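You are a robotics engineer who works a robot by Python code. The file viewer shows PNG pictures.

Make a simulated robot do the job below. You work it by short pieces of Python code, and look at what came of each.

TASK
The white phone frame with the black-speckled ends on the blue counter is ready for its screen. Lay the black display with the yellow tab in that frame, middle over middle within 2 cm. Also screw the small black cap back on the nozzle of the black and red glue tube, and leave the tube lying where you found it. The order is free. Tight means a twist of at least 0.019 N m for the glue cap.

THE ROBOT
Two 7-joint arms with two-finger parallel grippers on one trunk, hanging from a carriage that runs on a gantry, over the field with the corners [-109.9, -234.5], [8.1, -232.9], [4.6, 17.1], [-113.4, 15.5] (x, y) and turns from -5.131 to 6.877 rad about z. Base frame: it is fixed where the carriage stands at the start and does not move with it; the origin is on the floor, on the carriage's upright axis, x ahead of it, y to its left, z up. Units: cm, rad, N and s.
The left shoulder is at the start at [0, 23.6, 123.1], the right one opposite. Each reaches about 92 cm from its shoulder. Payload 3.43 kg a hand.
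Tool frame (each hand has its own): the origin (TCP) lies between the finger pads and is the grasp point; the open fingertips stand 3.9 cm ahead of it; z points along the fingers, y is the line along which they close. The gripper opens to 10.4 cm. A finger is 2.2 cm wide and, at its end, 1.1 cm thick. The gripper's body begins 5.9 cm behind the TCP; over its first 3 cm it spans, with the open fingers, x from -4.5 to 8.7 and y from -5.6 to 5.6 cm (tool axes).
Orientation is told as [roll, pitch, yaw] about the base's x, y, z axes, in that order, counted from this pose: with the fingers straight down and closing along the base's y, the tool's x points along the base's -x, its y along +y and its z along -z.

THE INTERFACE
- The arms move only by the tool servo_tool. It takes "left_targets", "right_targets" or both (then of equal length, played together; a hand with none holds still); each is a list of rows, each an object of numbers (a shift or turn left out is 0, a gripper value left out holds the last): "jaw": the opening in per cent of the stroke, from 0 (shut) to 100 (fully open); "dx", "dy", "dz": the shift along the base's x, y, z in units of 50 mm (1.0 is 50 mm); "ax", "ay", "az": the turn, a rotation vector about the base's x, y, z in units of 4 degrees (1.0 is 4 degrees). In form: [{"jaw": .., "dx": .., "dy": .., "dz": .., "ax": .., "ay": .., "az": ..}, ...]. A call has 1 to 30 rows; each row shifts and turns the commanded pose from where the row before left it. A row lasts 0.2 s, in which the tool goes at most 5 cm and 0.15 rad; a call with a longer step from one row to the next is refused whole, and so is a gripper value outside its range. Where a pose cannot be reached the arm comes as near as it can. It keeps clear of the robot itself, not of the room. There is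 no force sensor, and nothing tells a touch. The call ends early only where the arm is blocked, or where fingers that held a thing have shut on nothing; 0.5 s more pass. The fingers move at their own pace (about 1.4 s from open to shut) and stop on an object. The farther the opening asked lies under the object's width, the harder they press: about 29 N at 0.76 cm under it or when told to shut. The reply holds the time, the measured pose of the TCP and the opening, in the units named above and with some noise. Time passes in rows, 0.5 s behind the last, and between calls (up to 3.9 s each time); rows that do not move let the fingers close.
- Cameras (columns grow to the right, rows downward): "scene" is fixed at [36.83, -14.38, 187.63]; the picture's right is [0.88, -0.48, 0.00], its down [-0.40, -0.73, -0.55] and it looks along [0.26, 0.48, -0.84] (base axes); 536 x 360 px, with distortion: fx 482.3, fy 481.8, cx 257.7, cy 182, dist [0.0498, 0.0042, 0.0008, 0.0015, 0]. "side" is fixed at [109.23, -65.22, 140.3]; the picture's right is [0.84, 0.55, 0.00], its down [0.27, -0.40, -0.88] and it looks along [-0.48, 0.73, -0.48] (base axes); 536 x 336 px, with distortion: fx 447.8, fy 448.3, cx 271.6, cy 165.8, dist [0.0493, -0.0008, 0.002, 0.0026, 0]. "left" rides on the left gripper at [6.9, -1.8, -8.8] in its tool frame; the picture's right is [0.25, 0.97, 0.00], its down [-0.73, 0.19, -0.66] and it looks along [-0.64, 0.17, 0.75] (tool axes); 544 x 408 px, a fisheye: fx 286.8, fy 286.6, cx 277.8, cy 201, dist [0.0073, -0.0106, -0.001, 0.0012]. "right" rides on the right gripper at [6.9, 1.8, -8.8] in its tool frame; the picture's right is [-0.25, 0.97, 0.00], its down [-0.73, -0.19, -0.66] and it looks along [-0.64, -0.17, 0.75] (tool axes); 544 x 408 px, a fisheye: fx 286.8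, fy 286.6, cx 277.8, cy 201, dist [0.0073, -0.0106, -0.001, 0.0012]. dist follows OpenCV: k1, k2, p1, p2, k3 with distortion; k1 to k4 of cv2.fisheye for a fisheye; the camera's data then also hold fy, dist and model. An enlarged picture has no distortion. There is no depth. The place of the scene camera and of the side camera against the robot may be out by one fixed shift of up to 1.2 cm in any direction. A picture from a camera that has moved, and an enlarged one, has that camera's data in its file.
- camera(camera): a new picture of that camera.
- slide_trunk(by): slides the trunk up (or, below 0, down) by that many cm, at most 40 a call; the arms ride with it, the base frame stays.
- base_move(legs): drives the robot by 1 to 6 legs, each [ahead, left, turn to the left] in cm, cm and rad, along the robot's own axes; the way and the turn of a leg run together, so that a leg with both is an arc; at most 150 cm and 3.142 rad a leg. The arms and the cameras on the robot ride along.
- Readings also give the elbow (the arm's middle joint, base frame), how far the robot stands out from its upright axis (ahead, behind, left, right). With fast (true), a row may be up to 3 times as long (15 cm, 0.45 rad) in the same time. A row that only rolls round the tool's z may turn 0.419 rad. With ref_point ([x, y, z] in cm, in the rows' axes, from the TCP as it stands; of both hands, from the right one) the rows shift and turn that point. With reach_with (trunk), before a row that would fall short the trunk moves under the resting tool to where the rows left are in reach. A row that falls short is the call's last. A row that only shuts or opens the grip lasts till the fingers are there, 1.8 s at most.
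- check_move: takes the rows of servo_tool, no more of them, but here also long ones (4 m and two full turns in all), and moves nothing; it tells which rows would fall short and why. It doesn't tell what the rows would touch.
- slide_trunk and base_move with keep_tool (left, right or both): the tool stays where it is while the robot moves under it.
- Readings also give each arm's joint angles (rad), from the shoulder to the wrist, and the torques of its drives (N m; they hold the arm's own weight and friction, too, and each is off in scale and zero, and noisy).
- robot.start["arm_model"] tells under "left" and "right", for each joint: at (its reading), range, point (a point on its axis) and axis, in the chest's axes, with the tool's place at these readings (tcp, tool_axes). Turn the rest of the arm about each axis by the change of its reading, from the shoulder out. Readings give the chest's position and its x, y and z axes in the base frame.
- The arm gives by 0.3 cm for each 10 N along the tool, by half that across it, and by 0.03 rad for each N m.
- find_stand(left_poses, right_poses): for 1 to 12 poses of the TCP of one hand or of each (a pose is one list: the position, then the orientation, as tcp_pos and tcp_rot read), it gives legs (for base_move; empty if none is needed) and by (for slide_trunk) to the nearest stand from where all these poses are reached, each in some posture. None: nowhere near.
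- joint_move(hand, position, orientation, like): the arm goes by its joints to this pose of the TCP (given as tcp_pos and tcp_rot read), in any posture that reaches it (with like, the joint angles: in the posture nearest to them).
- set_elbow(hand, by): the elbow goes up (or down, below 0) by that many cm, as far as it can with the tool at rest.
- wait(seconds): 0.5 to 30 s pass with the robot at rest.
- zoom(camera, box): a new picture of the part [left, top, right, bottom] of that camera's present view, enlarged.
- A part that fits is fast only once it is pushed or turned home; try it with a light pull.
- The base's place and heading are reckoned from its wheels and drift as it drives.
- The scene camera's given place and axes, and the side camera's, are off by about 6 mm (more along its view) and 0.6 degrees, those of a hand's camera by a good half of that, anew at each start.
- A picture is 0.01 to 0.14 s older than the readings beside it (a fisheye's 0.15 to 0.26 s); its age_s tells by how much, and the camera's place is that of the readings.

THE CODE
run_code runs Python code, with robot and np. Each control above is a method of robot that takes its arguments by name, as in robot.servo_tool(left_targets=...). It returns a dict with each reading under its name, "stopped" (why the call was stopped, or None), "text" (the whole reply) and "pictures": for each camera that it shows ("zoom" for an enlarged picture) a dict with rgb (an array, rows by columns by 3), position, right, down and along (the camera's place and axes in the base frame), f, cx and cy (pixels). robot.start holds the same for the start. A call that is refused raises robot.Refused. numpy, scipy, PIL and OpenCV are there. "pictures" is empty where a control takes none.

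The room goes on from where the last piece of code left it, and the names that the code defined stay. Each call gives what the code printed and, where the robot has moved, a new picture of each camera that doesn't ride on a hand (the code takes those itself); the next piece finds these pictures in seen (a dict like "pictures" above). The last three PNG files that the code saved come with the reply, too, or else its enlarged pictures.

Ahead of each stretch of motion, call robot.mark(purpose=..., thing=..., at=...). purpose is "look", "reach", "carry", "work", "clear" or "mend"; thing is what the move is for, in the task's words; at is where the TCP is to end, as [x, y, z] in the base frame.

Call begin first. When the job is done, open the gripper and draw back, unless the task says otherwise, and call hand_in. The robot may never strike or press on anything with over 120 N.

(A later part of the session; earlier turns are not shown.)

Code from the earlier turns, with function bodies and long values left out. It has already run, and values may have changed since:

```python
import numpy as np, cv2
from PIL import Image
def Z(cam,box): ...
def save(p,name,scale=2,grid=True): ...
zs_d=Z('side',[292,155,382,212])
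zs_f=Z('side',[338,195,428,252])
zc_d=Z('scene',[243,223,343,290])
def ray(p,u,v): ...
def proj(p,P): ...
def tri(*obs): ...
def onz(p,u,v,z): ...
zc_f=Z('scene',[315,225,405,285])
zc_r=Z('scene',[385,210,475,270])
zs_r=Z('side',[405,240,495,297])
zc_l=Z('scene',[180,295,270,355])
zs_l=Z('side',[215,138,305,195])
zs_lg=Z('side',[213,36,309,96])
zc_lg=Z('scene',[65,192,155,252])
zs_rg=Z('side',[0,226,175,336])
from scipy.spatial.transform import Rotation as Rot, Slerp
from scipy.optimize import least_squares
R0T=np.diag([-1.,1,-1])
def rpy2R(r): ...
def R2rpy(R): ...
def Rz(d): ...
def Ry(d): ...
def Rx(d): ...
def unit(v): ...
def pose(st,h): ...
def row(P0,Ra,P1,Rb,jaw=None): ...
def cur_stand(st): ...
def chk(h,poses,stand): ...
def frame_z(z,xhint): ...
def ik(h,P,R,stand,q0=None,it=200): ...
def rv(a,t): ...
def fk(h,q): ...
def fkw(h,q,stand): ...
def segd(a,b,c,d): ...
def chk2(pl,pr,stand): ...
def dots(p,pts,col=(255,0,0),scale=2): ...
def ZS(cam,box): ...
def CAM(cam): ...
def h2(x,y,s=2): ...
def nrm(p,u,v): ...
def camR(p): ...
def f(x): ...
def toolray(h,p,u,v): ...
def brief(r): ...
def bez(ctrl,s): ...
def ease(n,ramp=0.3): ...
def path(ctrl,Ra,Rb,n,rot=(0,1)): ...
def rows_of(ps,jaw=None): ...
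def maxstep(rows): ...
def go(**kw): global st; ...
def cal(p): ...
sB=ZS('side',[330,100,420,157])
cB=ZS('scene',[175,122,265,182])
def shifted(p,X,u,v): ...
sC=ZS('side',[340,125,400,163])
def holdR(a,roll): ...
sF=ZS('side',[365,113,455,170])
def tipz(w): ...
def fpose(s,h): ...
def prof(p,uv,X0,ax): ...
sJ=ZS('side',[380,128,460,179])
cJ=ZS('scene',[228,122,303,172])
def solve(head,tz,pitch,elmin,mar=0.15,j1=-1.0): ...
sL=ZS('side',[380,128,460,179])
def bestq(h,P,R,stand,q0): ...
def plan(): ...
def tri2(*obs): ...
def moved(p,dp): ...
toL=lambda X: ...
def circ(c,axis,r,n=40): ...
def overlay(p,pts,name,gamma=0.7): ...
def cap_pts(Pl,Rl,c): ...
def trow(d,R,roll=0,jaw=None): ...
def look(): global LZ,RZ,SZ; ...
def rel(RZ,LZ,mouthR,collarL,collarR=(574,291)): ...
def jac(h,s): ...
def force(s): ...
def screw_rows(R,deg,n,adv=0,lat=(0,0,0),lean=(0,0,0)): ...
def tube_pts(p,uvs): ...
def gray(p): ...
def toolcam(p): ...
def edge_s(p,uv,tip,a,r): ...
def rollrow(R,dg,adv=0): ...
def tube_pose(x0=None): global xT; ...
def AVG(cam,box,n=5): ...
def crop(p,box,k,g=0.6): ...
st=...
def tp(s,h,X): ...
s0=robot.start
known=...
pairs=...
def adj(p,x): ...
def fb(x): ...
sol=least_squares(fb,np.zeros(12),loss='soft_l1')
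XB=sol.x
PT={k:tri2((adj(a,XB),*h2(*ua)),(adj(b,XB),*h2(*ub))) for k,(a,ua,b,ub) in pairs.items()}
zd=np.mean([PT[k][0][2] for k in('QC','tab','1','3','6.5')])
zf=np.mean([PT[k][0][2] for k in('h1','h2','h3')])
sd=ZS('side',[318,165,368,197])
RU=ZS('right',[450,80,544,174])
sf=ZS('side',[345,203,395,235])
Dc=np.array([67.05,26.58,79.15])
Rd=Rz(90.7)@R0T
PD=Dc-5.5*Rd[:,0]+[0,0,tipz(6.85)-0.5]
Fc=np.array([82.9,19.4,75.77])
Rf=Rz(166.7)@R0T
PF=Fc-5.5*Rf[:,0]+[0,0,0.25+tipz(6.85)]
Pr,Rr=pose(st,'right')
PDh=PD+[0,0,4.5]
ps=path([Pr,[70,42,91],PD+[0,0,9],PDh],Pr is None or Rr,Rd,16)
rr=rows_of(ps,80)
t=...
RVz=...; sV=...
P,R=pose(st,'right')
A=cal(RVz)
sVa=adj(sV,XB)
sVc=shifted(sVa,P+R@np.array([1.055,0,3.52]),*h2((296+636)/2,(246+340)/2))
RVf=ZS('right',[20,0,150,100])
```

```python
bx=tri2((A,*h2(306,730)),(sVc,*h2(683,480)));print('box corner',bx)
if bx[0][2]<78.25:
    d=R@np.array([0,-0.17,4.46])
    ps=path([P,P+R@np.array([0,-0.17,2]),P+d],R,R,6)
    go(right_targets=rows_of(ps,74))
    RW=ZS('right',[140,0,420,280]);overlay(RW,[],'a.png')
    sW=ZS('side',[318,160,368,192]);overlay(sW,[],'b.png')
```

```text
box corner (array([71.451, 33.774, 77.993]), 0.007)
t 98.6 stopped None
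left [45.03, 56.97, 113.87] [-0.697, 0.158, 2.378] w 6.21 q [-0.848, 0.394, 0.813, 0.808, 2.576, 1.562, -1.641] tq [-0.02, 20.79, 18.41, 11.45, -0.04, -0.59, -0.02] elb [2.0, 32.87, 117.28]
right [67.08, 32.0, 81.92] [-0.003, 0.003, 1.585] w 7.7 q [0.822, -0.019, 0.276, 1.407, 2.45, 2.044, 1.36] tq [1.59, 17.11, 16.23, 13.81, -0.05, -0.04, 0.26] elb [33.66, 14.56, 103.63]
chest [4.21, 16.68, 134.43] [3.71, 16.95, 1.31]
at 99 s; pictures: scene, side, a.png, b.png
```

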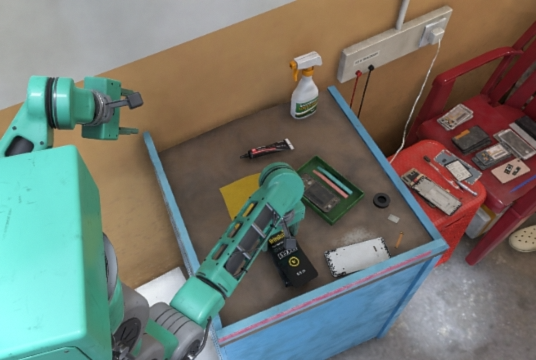

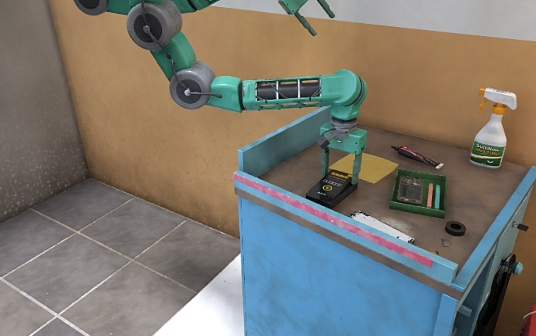

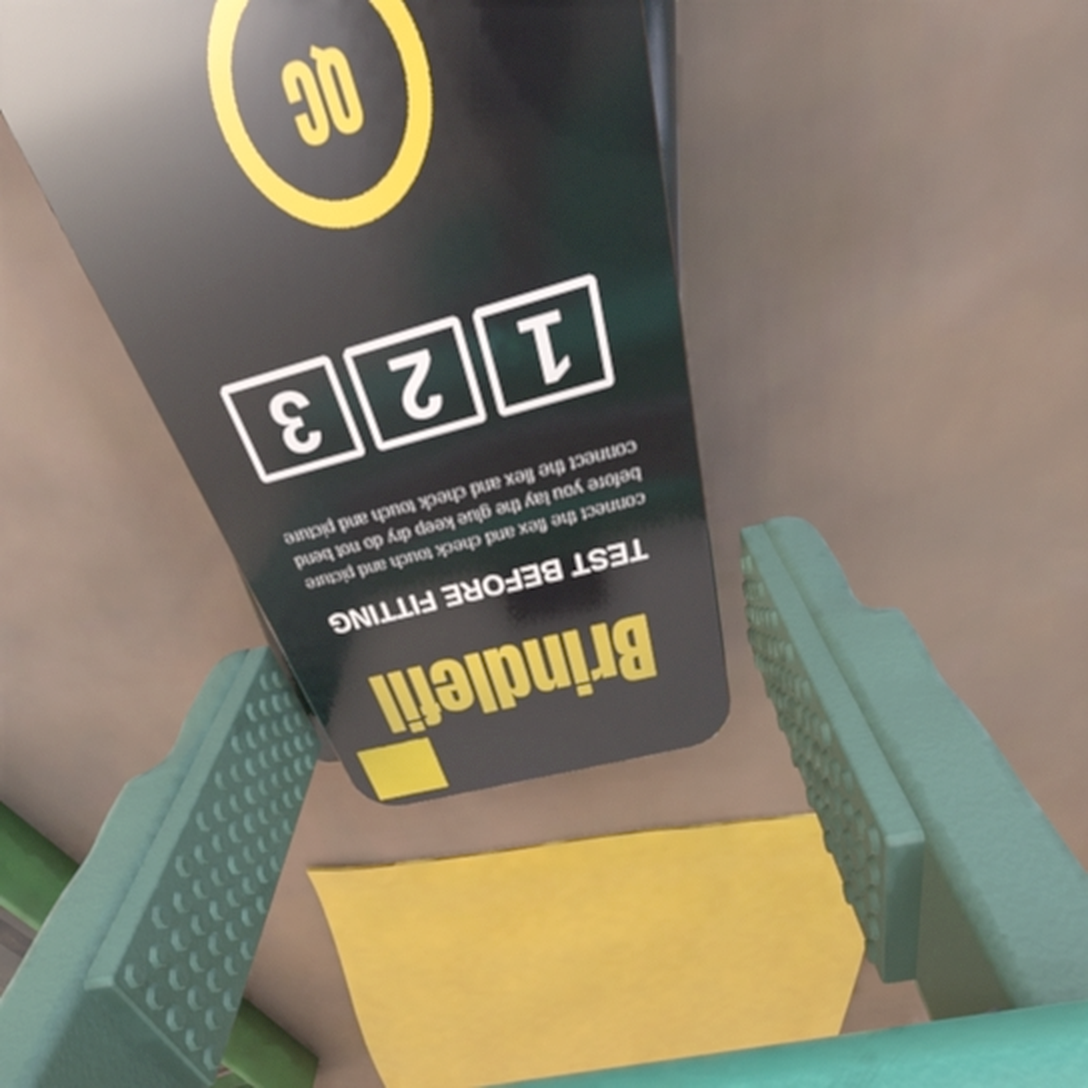

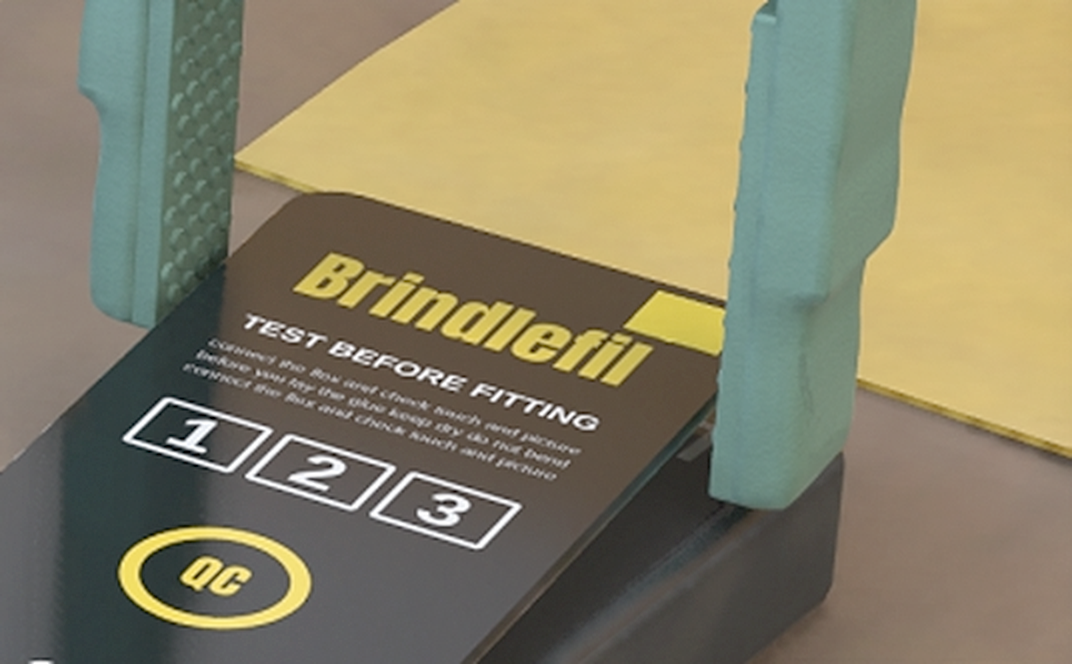

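```python
go(right_targets=[dict(jaw=60.5)])
RX=ZS('right',[140,0,420,280]);overlay(RX,[],'a.png')
sX=ZS('side',[318,160,368,192]);overlay(sX,[],'b.png')
if 6.55<st['right_grip_width']<7.0:
    robot.mark(purpose='carry',thing='black display with the yellow tab',at=PF.round(1).tolist())
    go(right_targets=[dict(dz=d/5) for d in (0.2,0.4,0.5,0.4)])
    RY=ZS('right',[140,0,420,280]);overlay(RY,[],'c.png')
```

```text
t 100.1 stopped None
left [45.03, 56.97, 113.87] [-0.697, 0.158, 2.378] w 6.21 q [-0.848, 0.396, 0.813, 0.808, 2.576, 1.562, -1.641] tq [0.5, 20.66, 18.68, 10.97, -0.03, -0.64, -0.14] elb [2.0, 32.87, 117.28]
right [67.08, 31.99, 81.91] [-0.005, 0.003, 1.585] w 6.86 q [0.822, -0.019, 0.276, 1.408, 2.452, 2.044, 1.361] tq [1.2, 16.69, 16.11, 12.74, -0.14, -0.04, 0.28] elb [33.66, 14.56, 103.63]
chest [4.2, 16.68, 134.43] [3.71, 16.95, 1.31]
t 101.3 stopped None
left [45.04, 56.98, 113.88] [-0.697, 0.158, 2.378] w 6.21 q [-0.848, 0.396, 0.813, 0.808, 2.576, 1.562, -1.641] tq [-0.06, 20.18, 18.97, 11.43, -0.04, -0.63, -0.15] elb [2.0, 32.87, 117.28]
right [67.34, 32.19, 83.46] [-0.005, 0.001, 1.585] w 6.86 q [0.822, -0.023, 0.3, 1.424, 2.423, 2.096, 1.332] tq [0.88, 17.82, 16.23, 13.2, -0.18, -0.01, 0.2] elb [33.48, 14.45, 103.54]
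chest [4.21, 16.69, 134.43] [3.71, 16.95, 1.31]
at 101 s; pictures: scene, side, a.png, b.png, c.png
```

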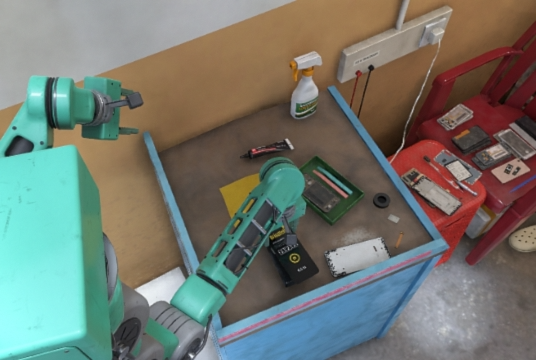

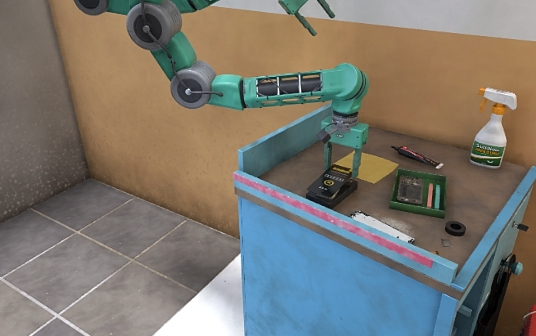

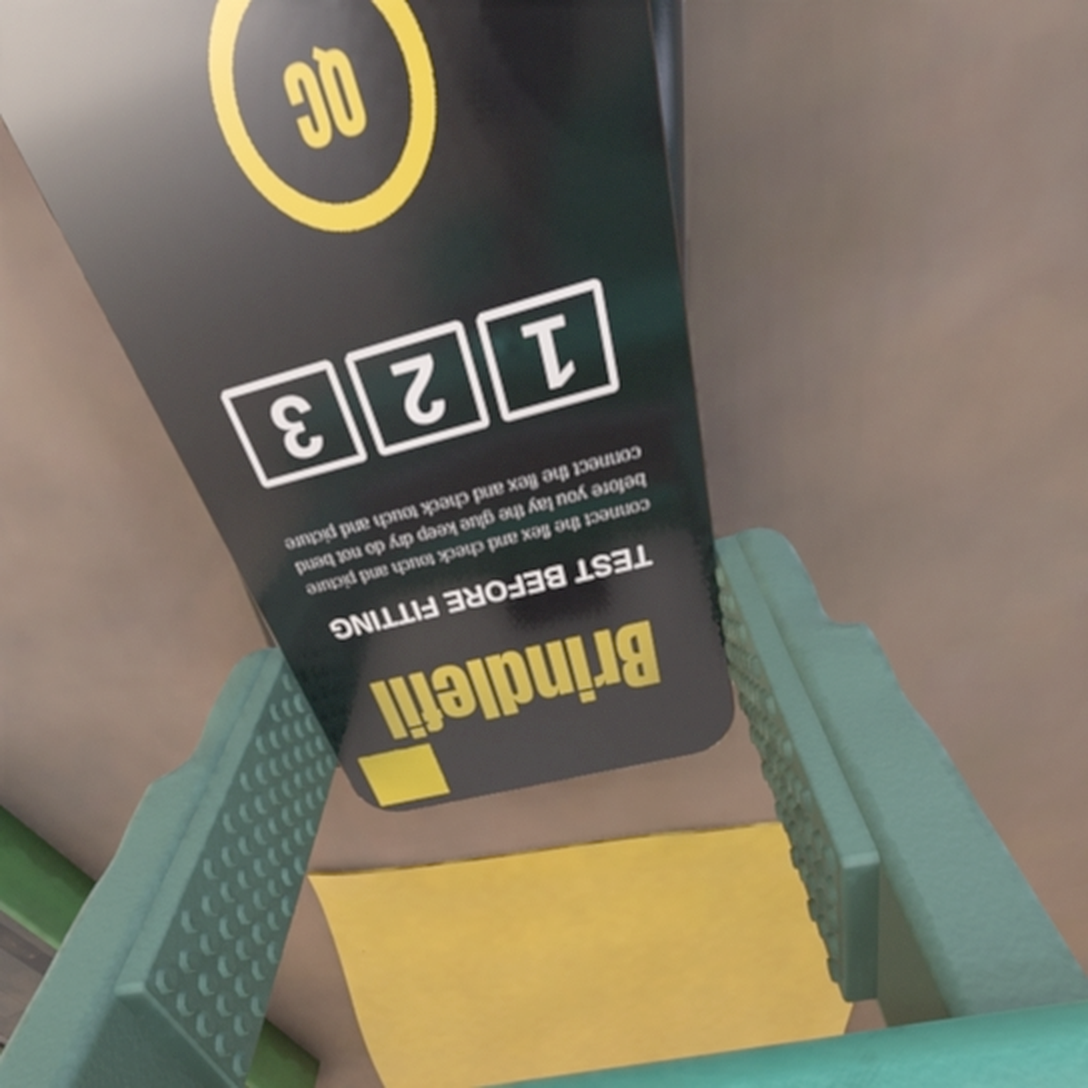

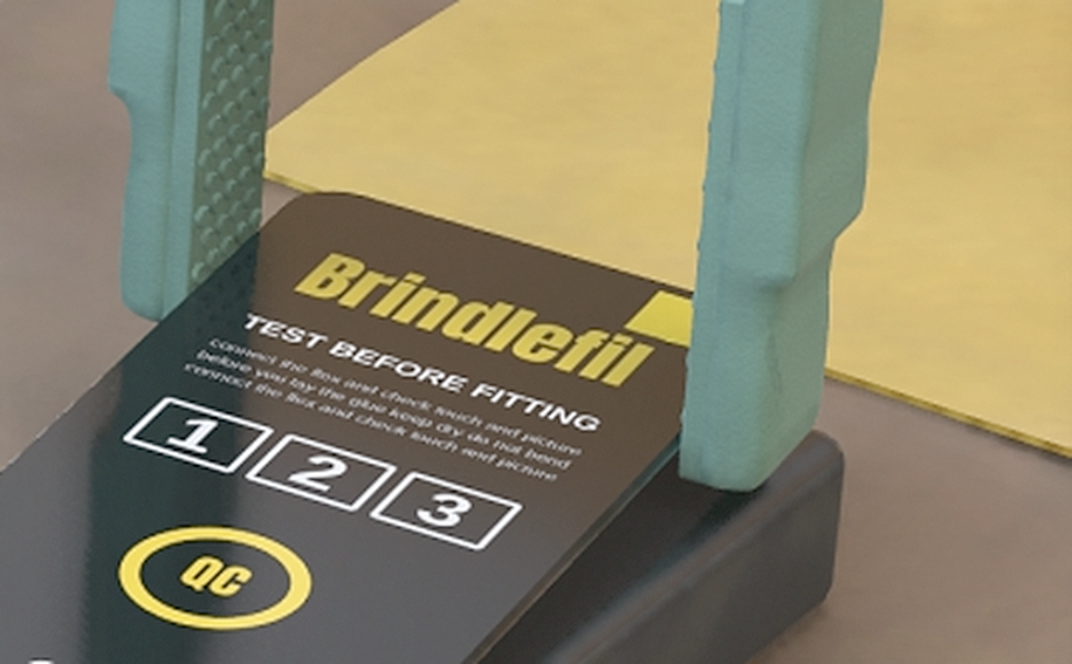

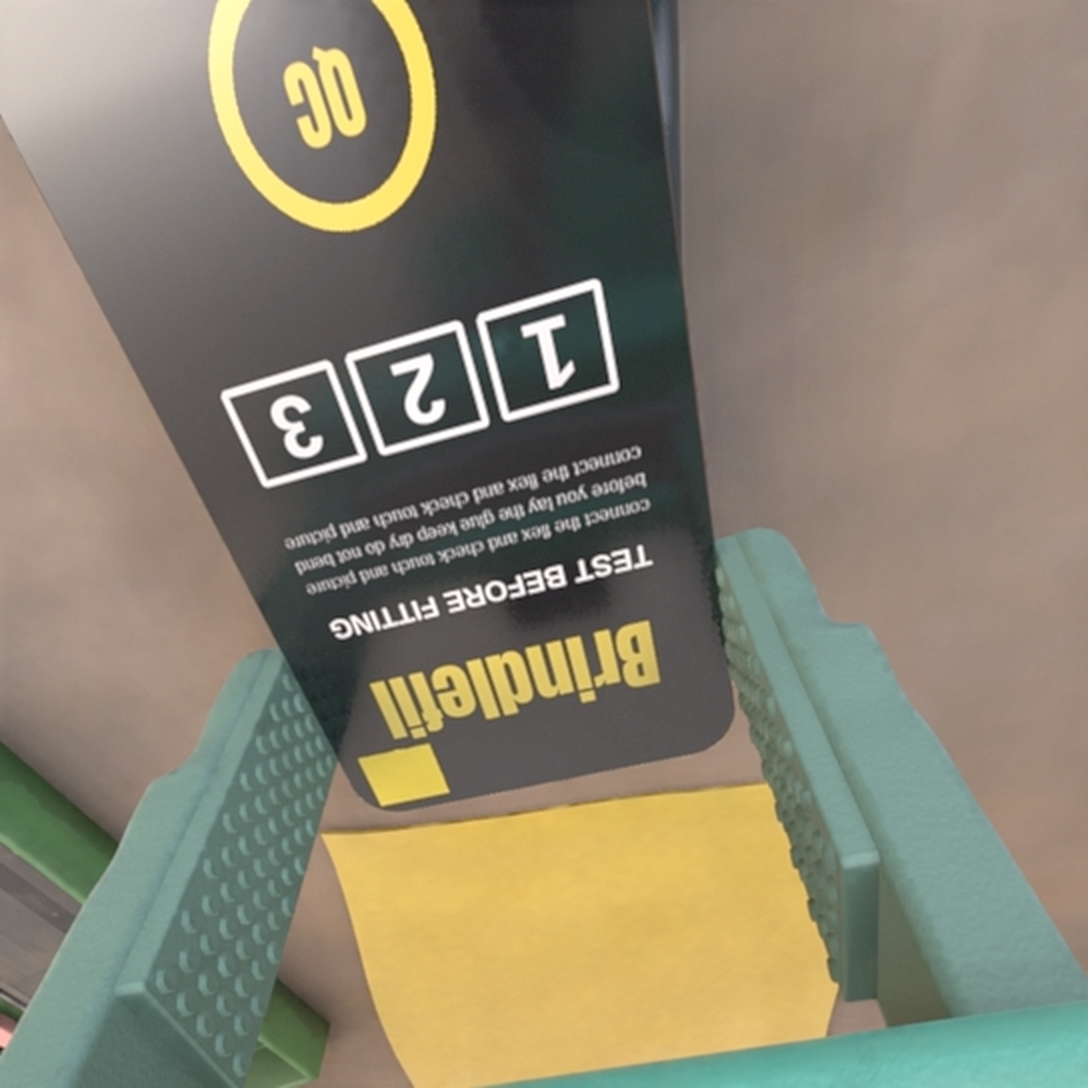

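```python
def rect(p,c,yaw,z,Lx=9,Ly=5,k=60):
    xs=np.arange(-Lx*k,Lx*k)/k;ys=-np.arange(-Ly*k,Ly*k)/k;X,Y=np.meshgrid(xs,ys)
    Pw=np.c_[X.ravel(),Y.ravel(),np.zeros(X.size)]@Rz(yaw).T+[c[0],c[1],z]
    cc=(Pw-p['position'])@np.array([p['right'],p['down'],p['along']]).T
    u=(p['f']*cc[:,0]/cc[:,2]+p['cx']).reshape(X.shape).astype(np.float32);v=(p['f']*cc[:,1]/cc[:,2]+p['cy']).reshape(X.shape).astype(np.float32)
    return cv2.remap(p['rgb'],u,v,cv2.INTER_CUBIC)
def box(im,L,W,Lx=9,Ly=5,k=60,g=0.7):
    im=(255*(im/255.)**g).astype(np.uint8).copy()
    for t in np.arange(-1,1.001,0.04):
        for x,y in ((t*L/2,W/2),(t*L/2,-W/2),(L/2,t*W/2),(-L/2,t*W/2)):
            cv2.circle(im,(int(round((x+Lx)*k)),int(round((Ly-y)*k))),1,(255,0,0),-1)
    return im
Fc=np.array([82.92,19.42,75.77]);fy=-13.2
Image.fromarray(np.vstack([box(rect(p,Fc,fy,75.87),15.9,7.1) for p in (adj(zc_f,XB),adj(zs_f,XB),cal(RVf))])).save('a.png')
Image.fromarray(np.vstack([box(rect(p,Dc,-89.3,79.15),15.65,6.85) for p in (adj(zc_d,XB),adj(zs_d,XB),cal(RVz))])).save('b.png')
for uv in [(0,122),(130,358),(262,620),(355,790),(430,809),(560,783),(700,752),(734,710),(712,520),(686,290),(652,10)]:
    c,d=toolray('right',RY,*h2(*uv));print(uv,c+d*(2.70-c[2])/d[2])
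```

```text
(0, 122) [ 7.844 -3.39   2.7  ]
(130, 358) [ 5.502 -3.325  2.7  ]
(262, 620) [ 1.816 -3.401  2.7  ]
(355, 790) [-1.672 -3.346  2.7  ]
(430, 809) [-2.44  -2.201  2.7  ]
(560, 783) [-2.452  0.233  2.7  ]
(700, 752) [-2.398  2.723  2.7  ]
(734, 710) [-1.673  3.377  2.7  ]
(712, 520) [1.623 3.399 2.7  ]
(686, 290) [4.473 3.426 2.7  ]
(652, 10) [6.938 3.427 2.7  ]
at 101 s; pictures: a.png, b.png
```

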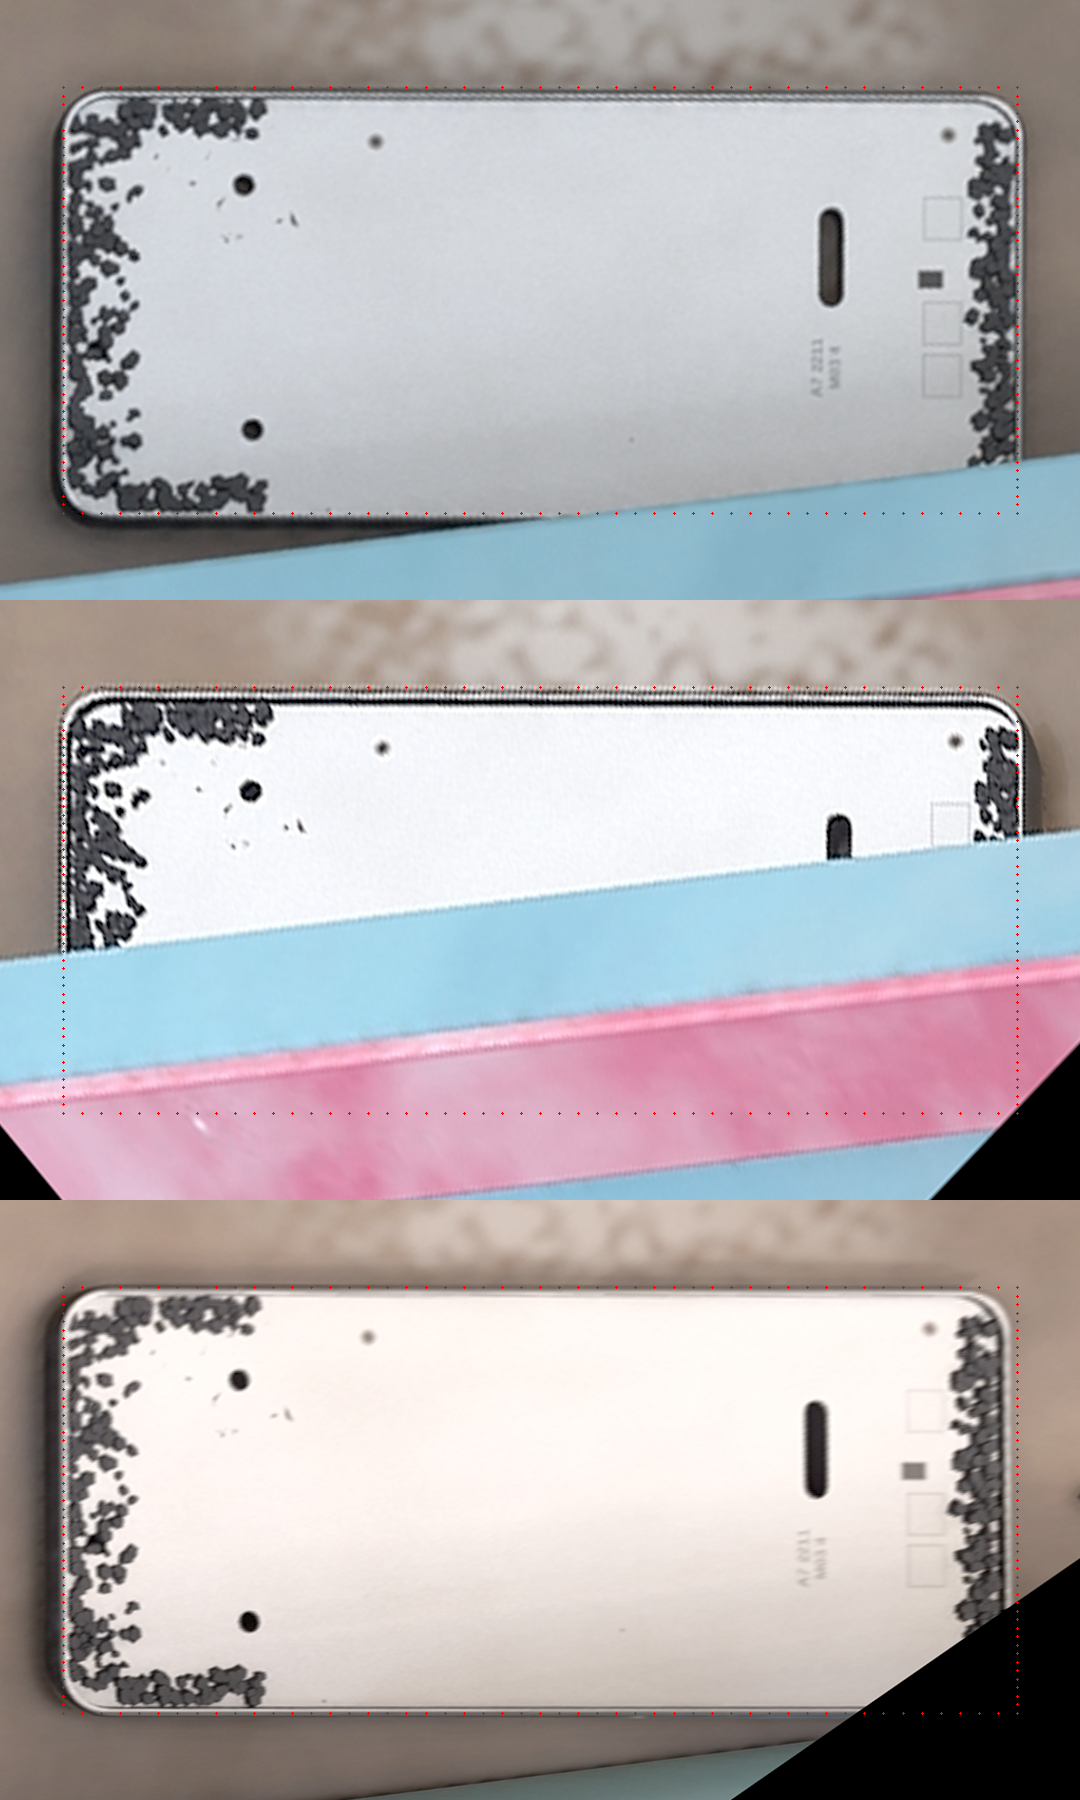

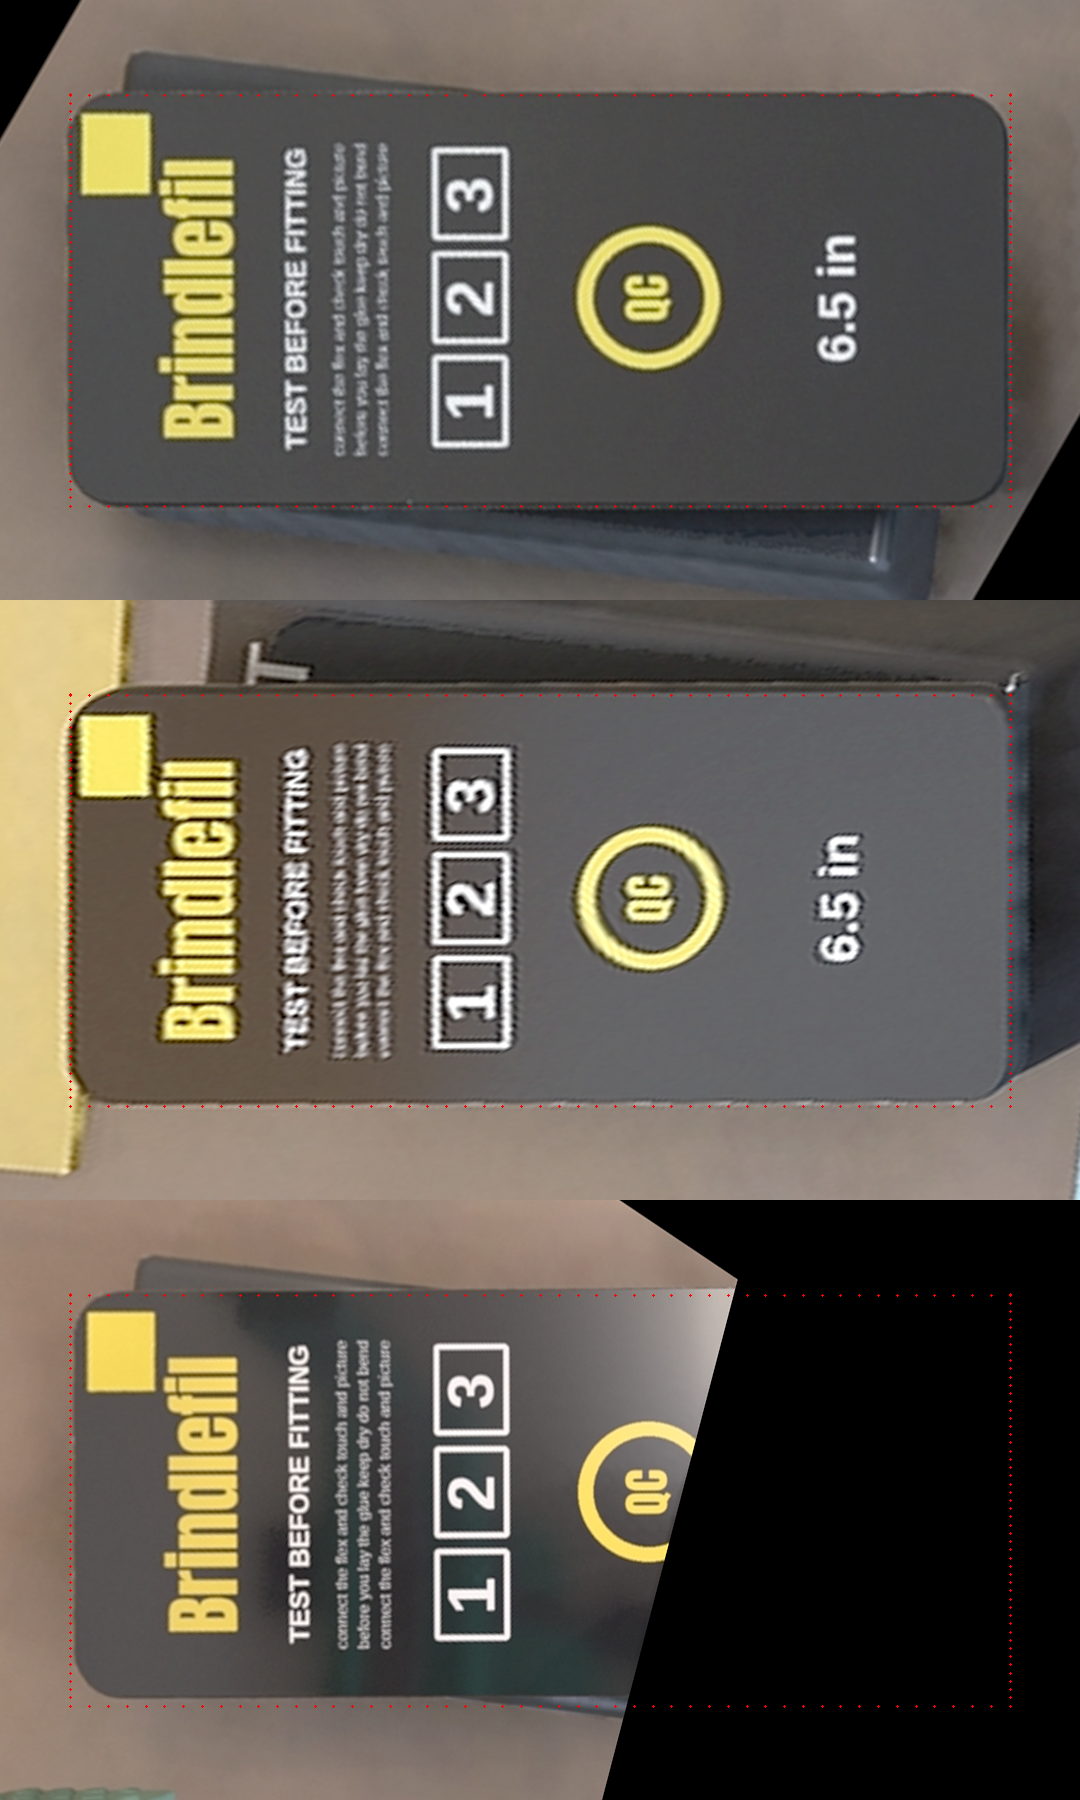

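```python
Fc=np.array([82.93,19.32,75.77]);fy=-13.45;Rf=Rz(180+fy)@R0T
dT=np.array([5.33,0.0,2.75])
PF=Fc+[0,0,0.22]-Rf@dT
PFh=PF+Rz(fy)@np.array([0,0.45,1.5])
P,R=pose(st,'right')
ps=path([P,P+[2,-2,4],PFh+[-1,2,7],PFh+[0,0.3,5],PFh],R,Rf,20,rot=(0.03,0.72))
rimy=lambda x:18.77-0.1109*(x-44.66)
worst=[]
for p,r in ps:
    cs=[p+r@np.array([x,y,z]) for x,y,z in [(13.15,3.43,3.0),(13.15,-3.43,3.0),(-2.5,3.43,3.0),(1.1,4.45,3.27),(1.1,4.82,0.2)]]
    worst.append(round(float(min(max(c[1]-rimy(c[0]),c[2]-79.8) for c in cs)),2))
rr=rows_of(ps);t=robot.check_move(right_targets=rr)['text'];print(PF,maxstep(rr),worst,t,[round(float(p[2]),1) for p,r in ps])
if t.startswith('every') and min(worst)>0.6 and maxstep(rr)[1]<0.15:
    robot.mark(purpose='carry',thing='black display with the yellow tab',at=PF.round(1).tolist())
    go(right_targets=rr)
    cY=ZS('scene',[315,222,405,282]);sY=ZS('side',[338,195,428,252]);RY2=CAM('right')
    overlay(cY,[],'a.png');overlay(sY,[],'b.png');overlay(RY2,[],'c.png')
```

```text
[77.746 20.56  78.74 ] (np.float64(1.2589738831668837), np.float64(0.12232237676143302)) [2.38, 2.32, 2.11, 1.66, 2.2, 2.68, 3.06, 3.33, 3.49, 3.55, 3.51, 3.34, 3.04, 2.55, 2.1, 1.54, 1.17, 0.98, 0.89, 0.85, 0.84] every row is in reach [83.5, 83.6, 84.0, 84.5, 85.0, 85.5, 85.9, 86.1, 86.3, 86.3, 86.3, 86.1, 85.8, 85.3, 84.6, 83.7, 82.6, 81.6, 80.9, 80.4, 80.2]
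t 105.5 stopped None
left [45.03, 56.97, 113.87] [-0.697, 0.158, 2.378] w 6.21 q [-0.848, 0.396, 0.813, 0.808, 2.576, 1.562, -1.641] tq [0.4, 20.87, 18.22, 11.32, -0.09, -0.6, -0.07] elb [2.0, 32.87, 117.28]
right [77.76, 20.91, 80.33] [0.001, 0.002, 2.906] w 6.86 q [1.112, 0.195, 0.293, 1.07, 2.532, 1.892, -0.169] tq [1.22, 20.75, 17.96, 13.55, -0.09, -0.05, 0.22] elb [40.43, 13.57, 106.06]
chest [4.2, 16.68, 134.43] [3.71, 16.95, 1.31]
at 106 s; pictures: scene, side, a.png, b.png, c.png
```

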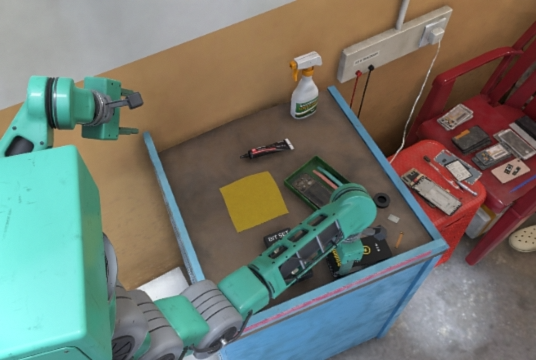

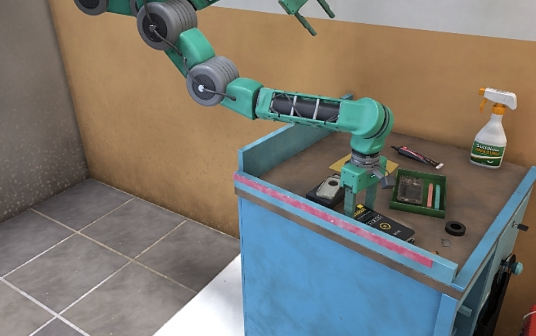

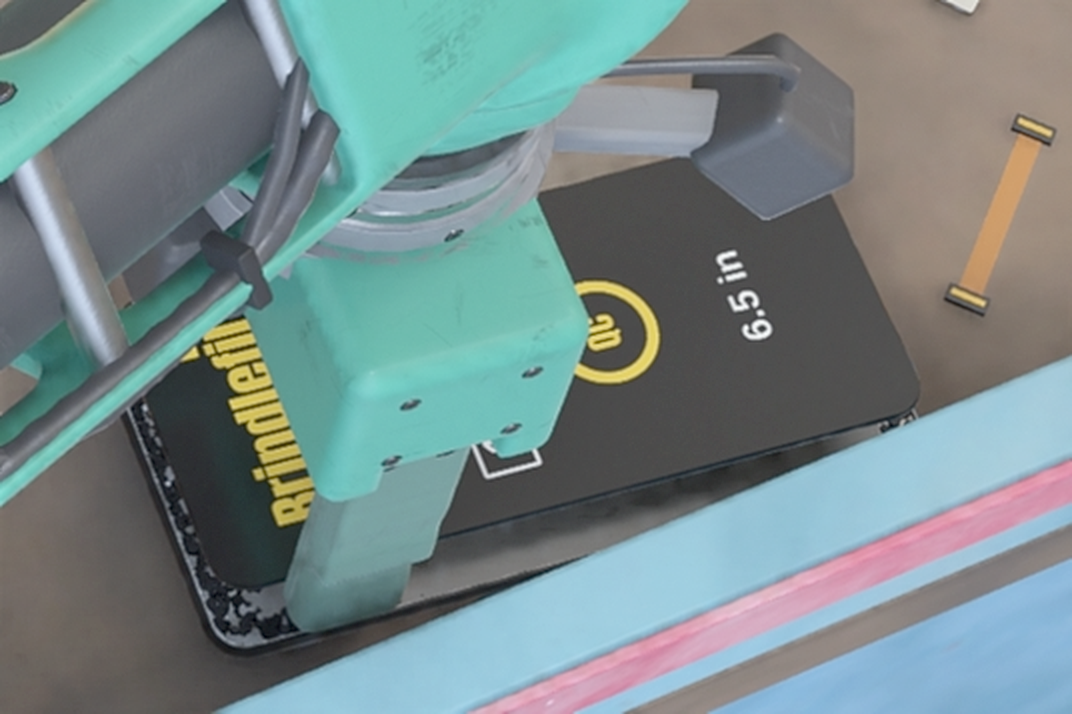

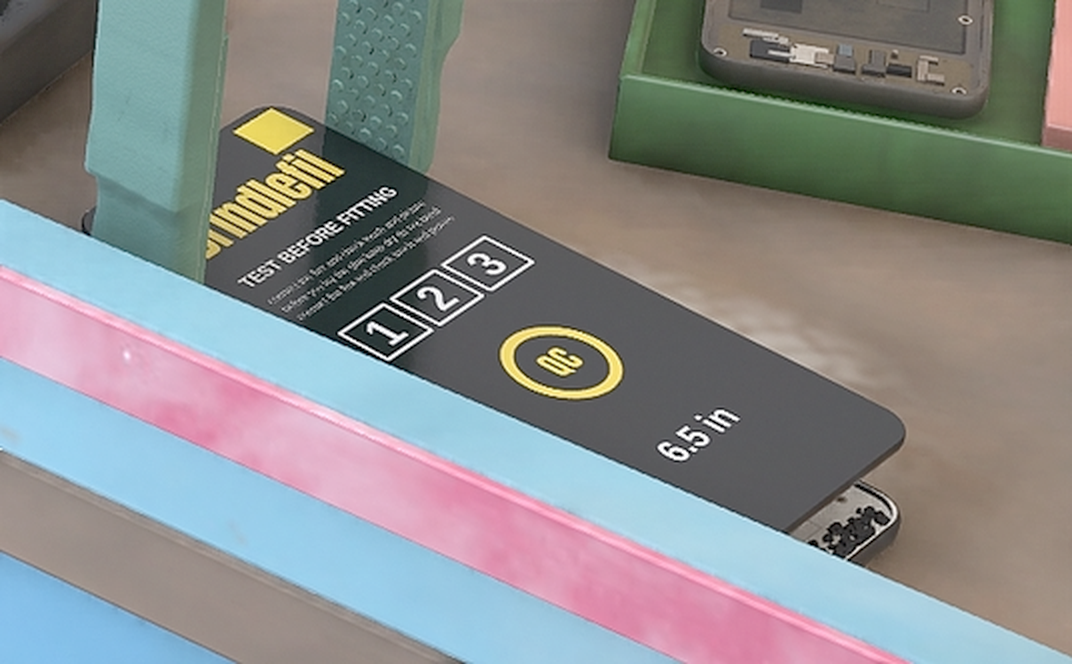

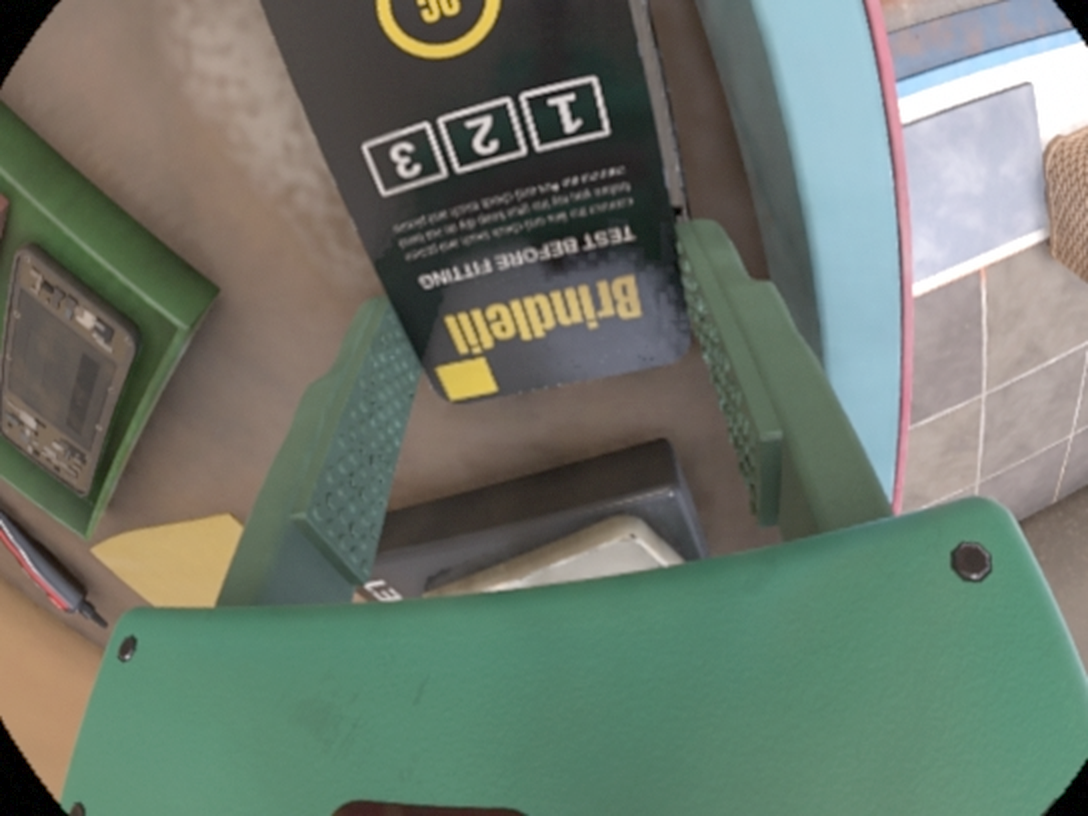

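```python
Dc2=Dc+Rz(-89.3)@np.array([-0.04,0.04,0])
TM=cv2.cvtColor(rect(adj(zc_d,XB),Dc2,-89.3,79.15),cv2.COLOR_RGB2GRAY).astype(np.float32)
patches={'tab':(75,105,160,205),'Br':(155,370,245,450),'fil':(155,155,245,260),'1':(425,350,520,460),'3':(425,140,520,250),'QC':(625,225,730,380),'6.5':(810,230,870,375)}
def disp_pose(views,c,yaw):
    x=np.r_[c,0,0,np.radians(yaw)]
    for it in range(3):
        obs=[];c=x[:3].copy();yaw=np.degrees(x[5])
        for p in views:
            im=cv2.cvtColor(rect(p,c,yaw,c[2]),cv2.COLOR_RGB2GRAY).astype(np.float32);m_=40 if it==0 else 14
            for k,(a,b,cc,d) in patches.items():
                m=cv2.matchTemplate(im[b-m_:d+m_,a-m_:cc+m_],TM[b:d,a:cc],cv2.TM_CCOEFF_NORMED);_,mx,_,(i,j)=cv2.minMaxLoc(m)
                if mx>0.8:
                    q=np.array([(a+cc)/120-9,5-(b+d)/120,0]);Xw=c+Rz(yaw)@(q+[(i-m_)/60,-(j-m_)/60,0]);obs.append((q,p['position'],unit(Xw-p['position']),k))
        def g(x):
            Rm=Rot.from_euler('xyz',x[3:]).as_matrix();r=[]
            for q,o,d,k in obs: v=x[:3]+Rm@q-o;r+=list((v-d*(v@d))/0.02)
            return np.r_[r,x[3:5]/0.02]
        s=least_squares(g,x,loss='soft_l1');x=s.x
    print([o[3] for o in obs],'max res',np.abs(s.fun).max()*0.02)
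    off=Rz(fy).T@(x[:3]-Fc);print('display top minus frame floor (frame axes)',off,'roll,pitch,dyaw',np.degrees(x[3:])-[0,0,fy]);return off,x
P,R=pose(st,'right');print('by readings',Rz(fy).T@(P+R@dT-Fc))
off,xD=disp_pose([adj(cY,XB),adj(sY,XB)],P+R@dT,fy)
RY3=ZS('right',[280,0,420,140]);overlay(RY3,[],'a.png',0.6)
```

```text
by readings [-0.063  0.337  1.821]
['fil', 'QC', '6.5', 'tab', 'fil', '1', '3', 'QC', '6.5'] max res 0.029737607132801713
display top minus frame floor (frame axes) [-0.095  0.456  1.846] roll,pitch,dyaw [-0.296  0.229 -0.084]
at 106 s; pictures: a.png
```

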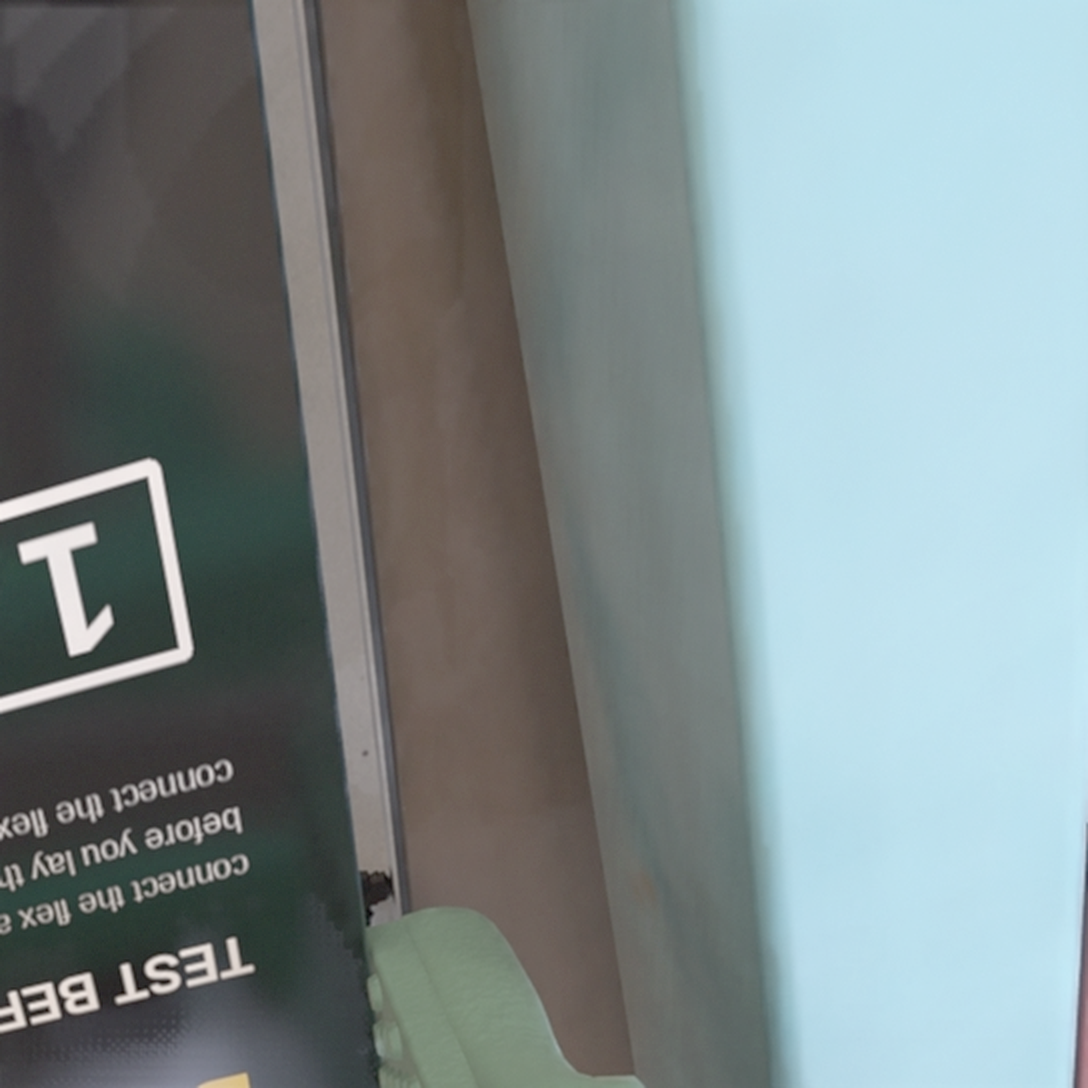

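```python
Rn=Rot.from_rotvec(Rz(fy)@np.radians([0.2,1.2,0.08])).as_matrix()@R
g0=np.array([0,0,2.75]);Pn=P+(R-Rn)@g0+Rz(fy)@np.array([0.095,-0.46,-1.12])
ps=path([P,[*Pn[:2],P[2]-0.5],Pn],R,Rn,5)
go(right_targets=rows_of(ps))
P,R=pose(st,'right')
cY=ZS('scene',[315,222,405,282]);sY=ZS('side',[338,195,428,252])
off,xD=disp_pose([adj(cY,XB),adj(sY,XB)],P+R@dT,fy)
RY3=ZS('right',[140,0,420,280]);overlay(cY,[],'a.png');overlay(sY,[],'b.png');overlay(RY3,[],'c.png',0.6)
```

```text
t 106.7 stopped None
left [45.04, 56.97, 113.88] [-0.697, 0.158, 2.378] w 6.21 q [-0.848, 0.394, 0.813, 0.808, 2.576, 1.562, -1.641] tq [0.46, 20.51, 18.73, 11.15, -0.03, -0.74, -0.04] elb [2.0, 32.87, 117.28]
right [77.69, 20.46, 79.34] [-0.002, -0.014, 2.905] w 6.86 q [1.126, 0.218, 0.272, 1.037, 2.555, 1.868, -0.171] tq [1.1, 19.21, 16.74, 12.12, -0.03, -0.02, 0.17] elb [41.1, 13.18, 106.09]
chest [4.21, 16.69, 134.44] [3.71, 16.95, 1.31]
['QC', '6.5', 'tab', 'fil', '3'] max res 0.02127322919919881
display top minus frame floor (frame axes) [ 0.033 -0.052  0.674] roll,pitch,dyaw [-0.057  1.219  0.018]
at 107 s; pictures: scene, side, a.png, b.png, c.png
```

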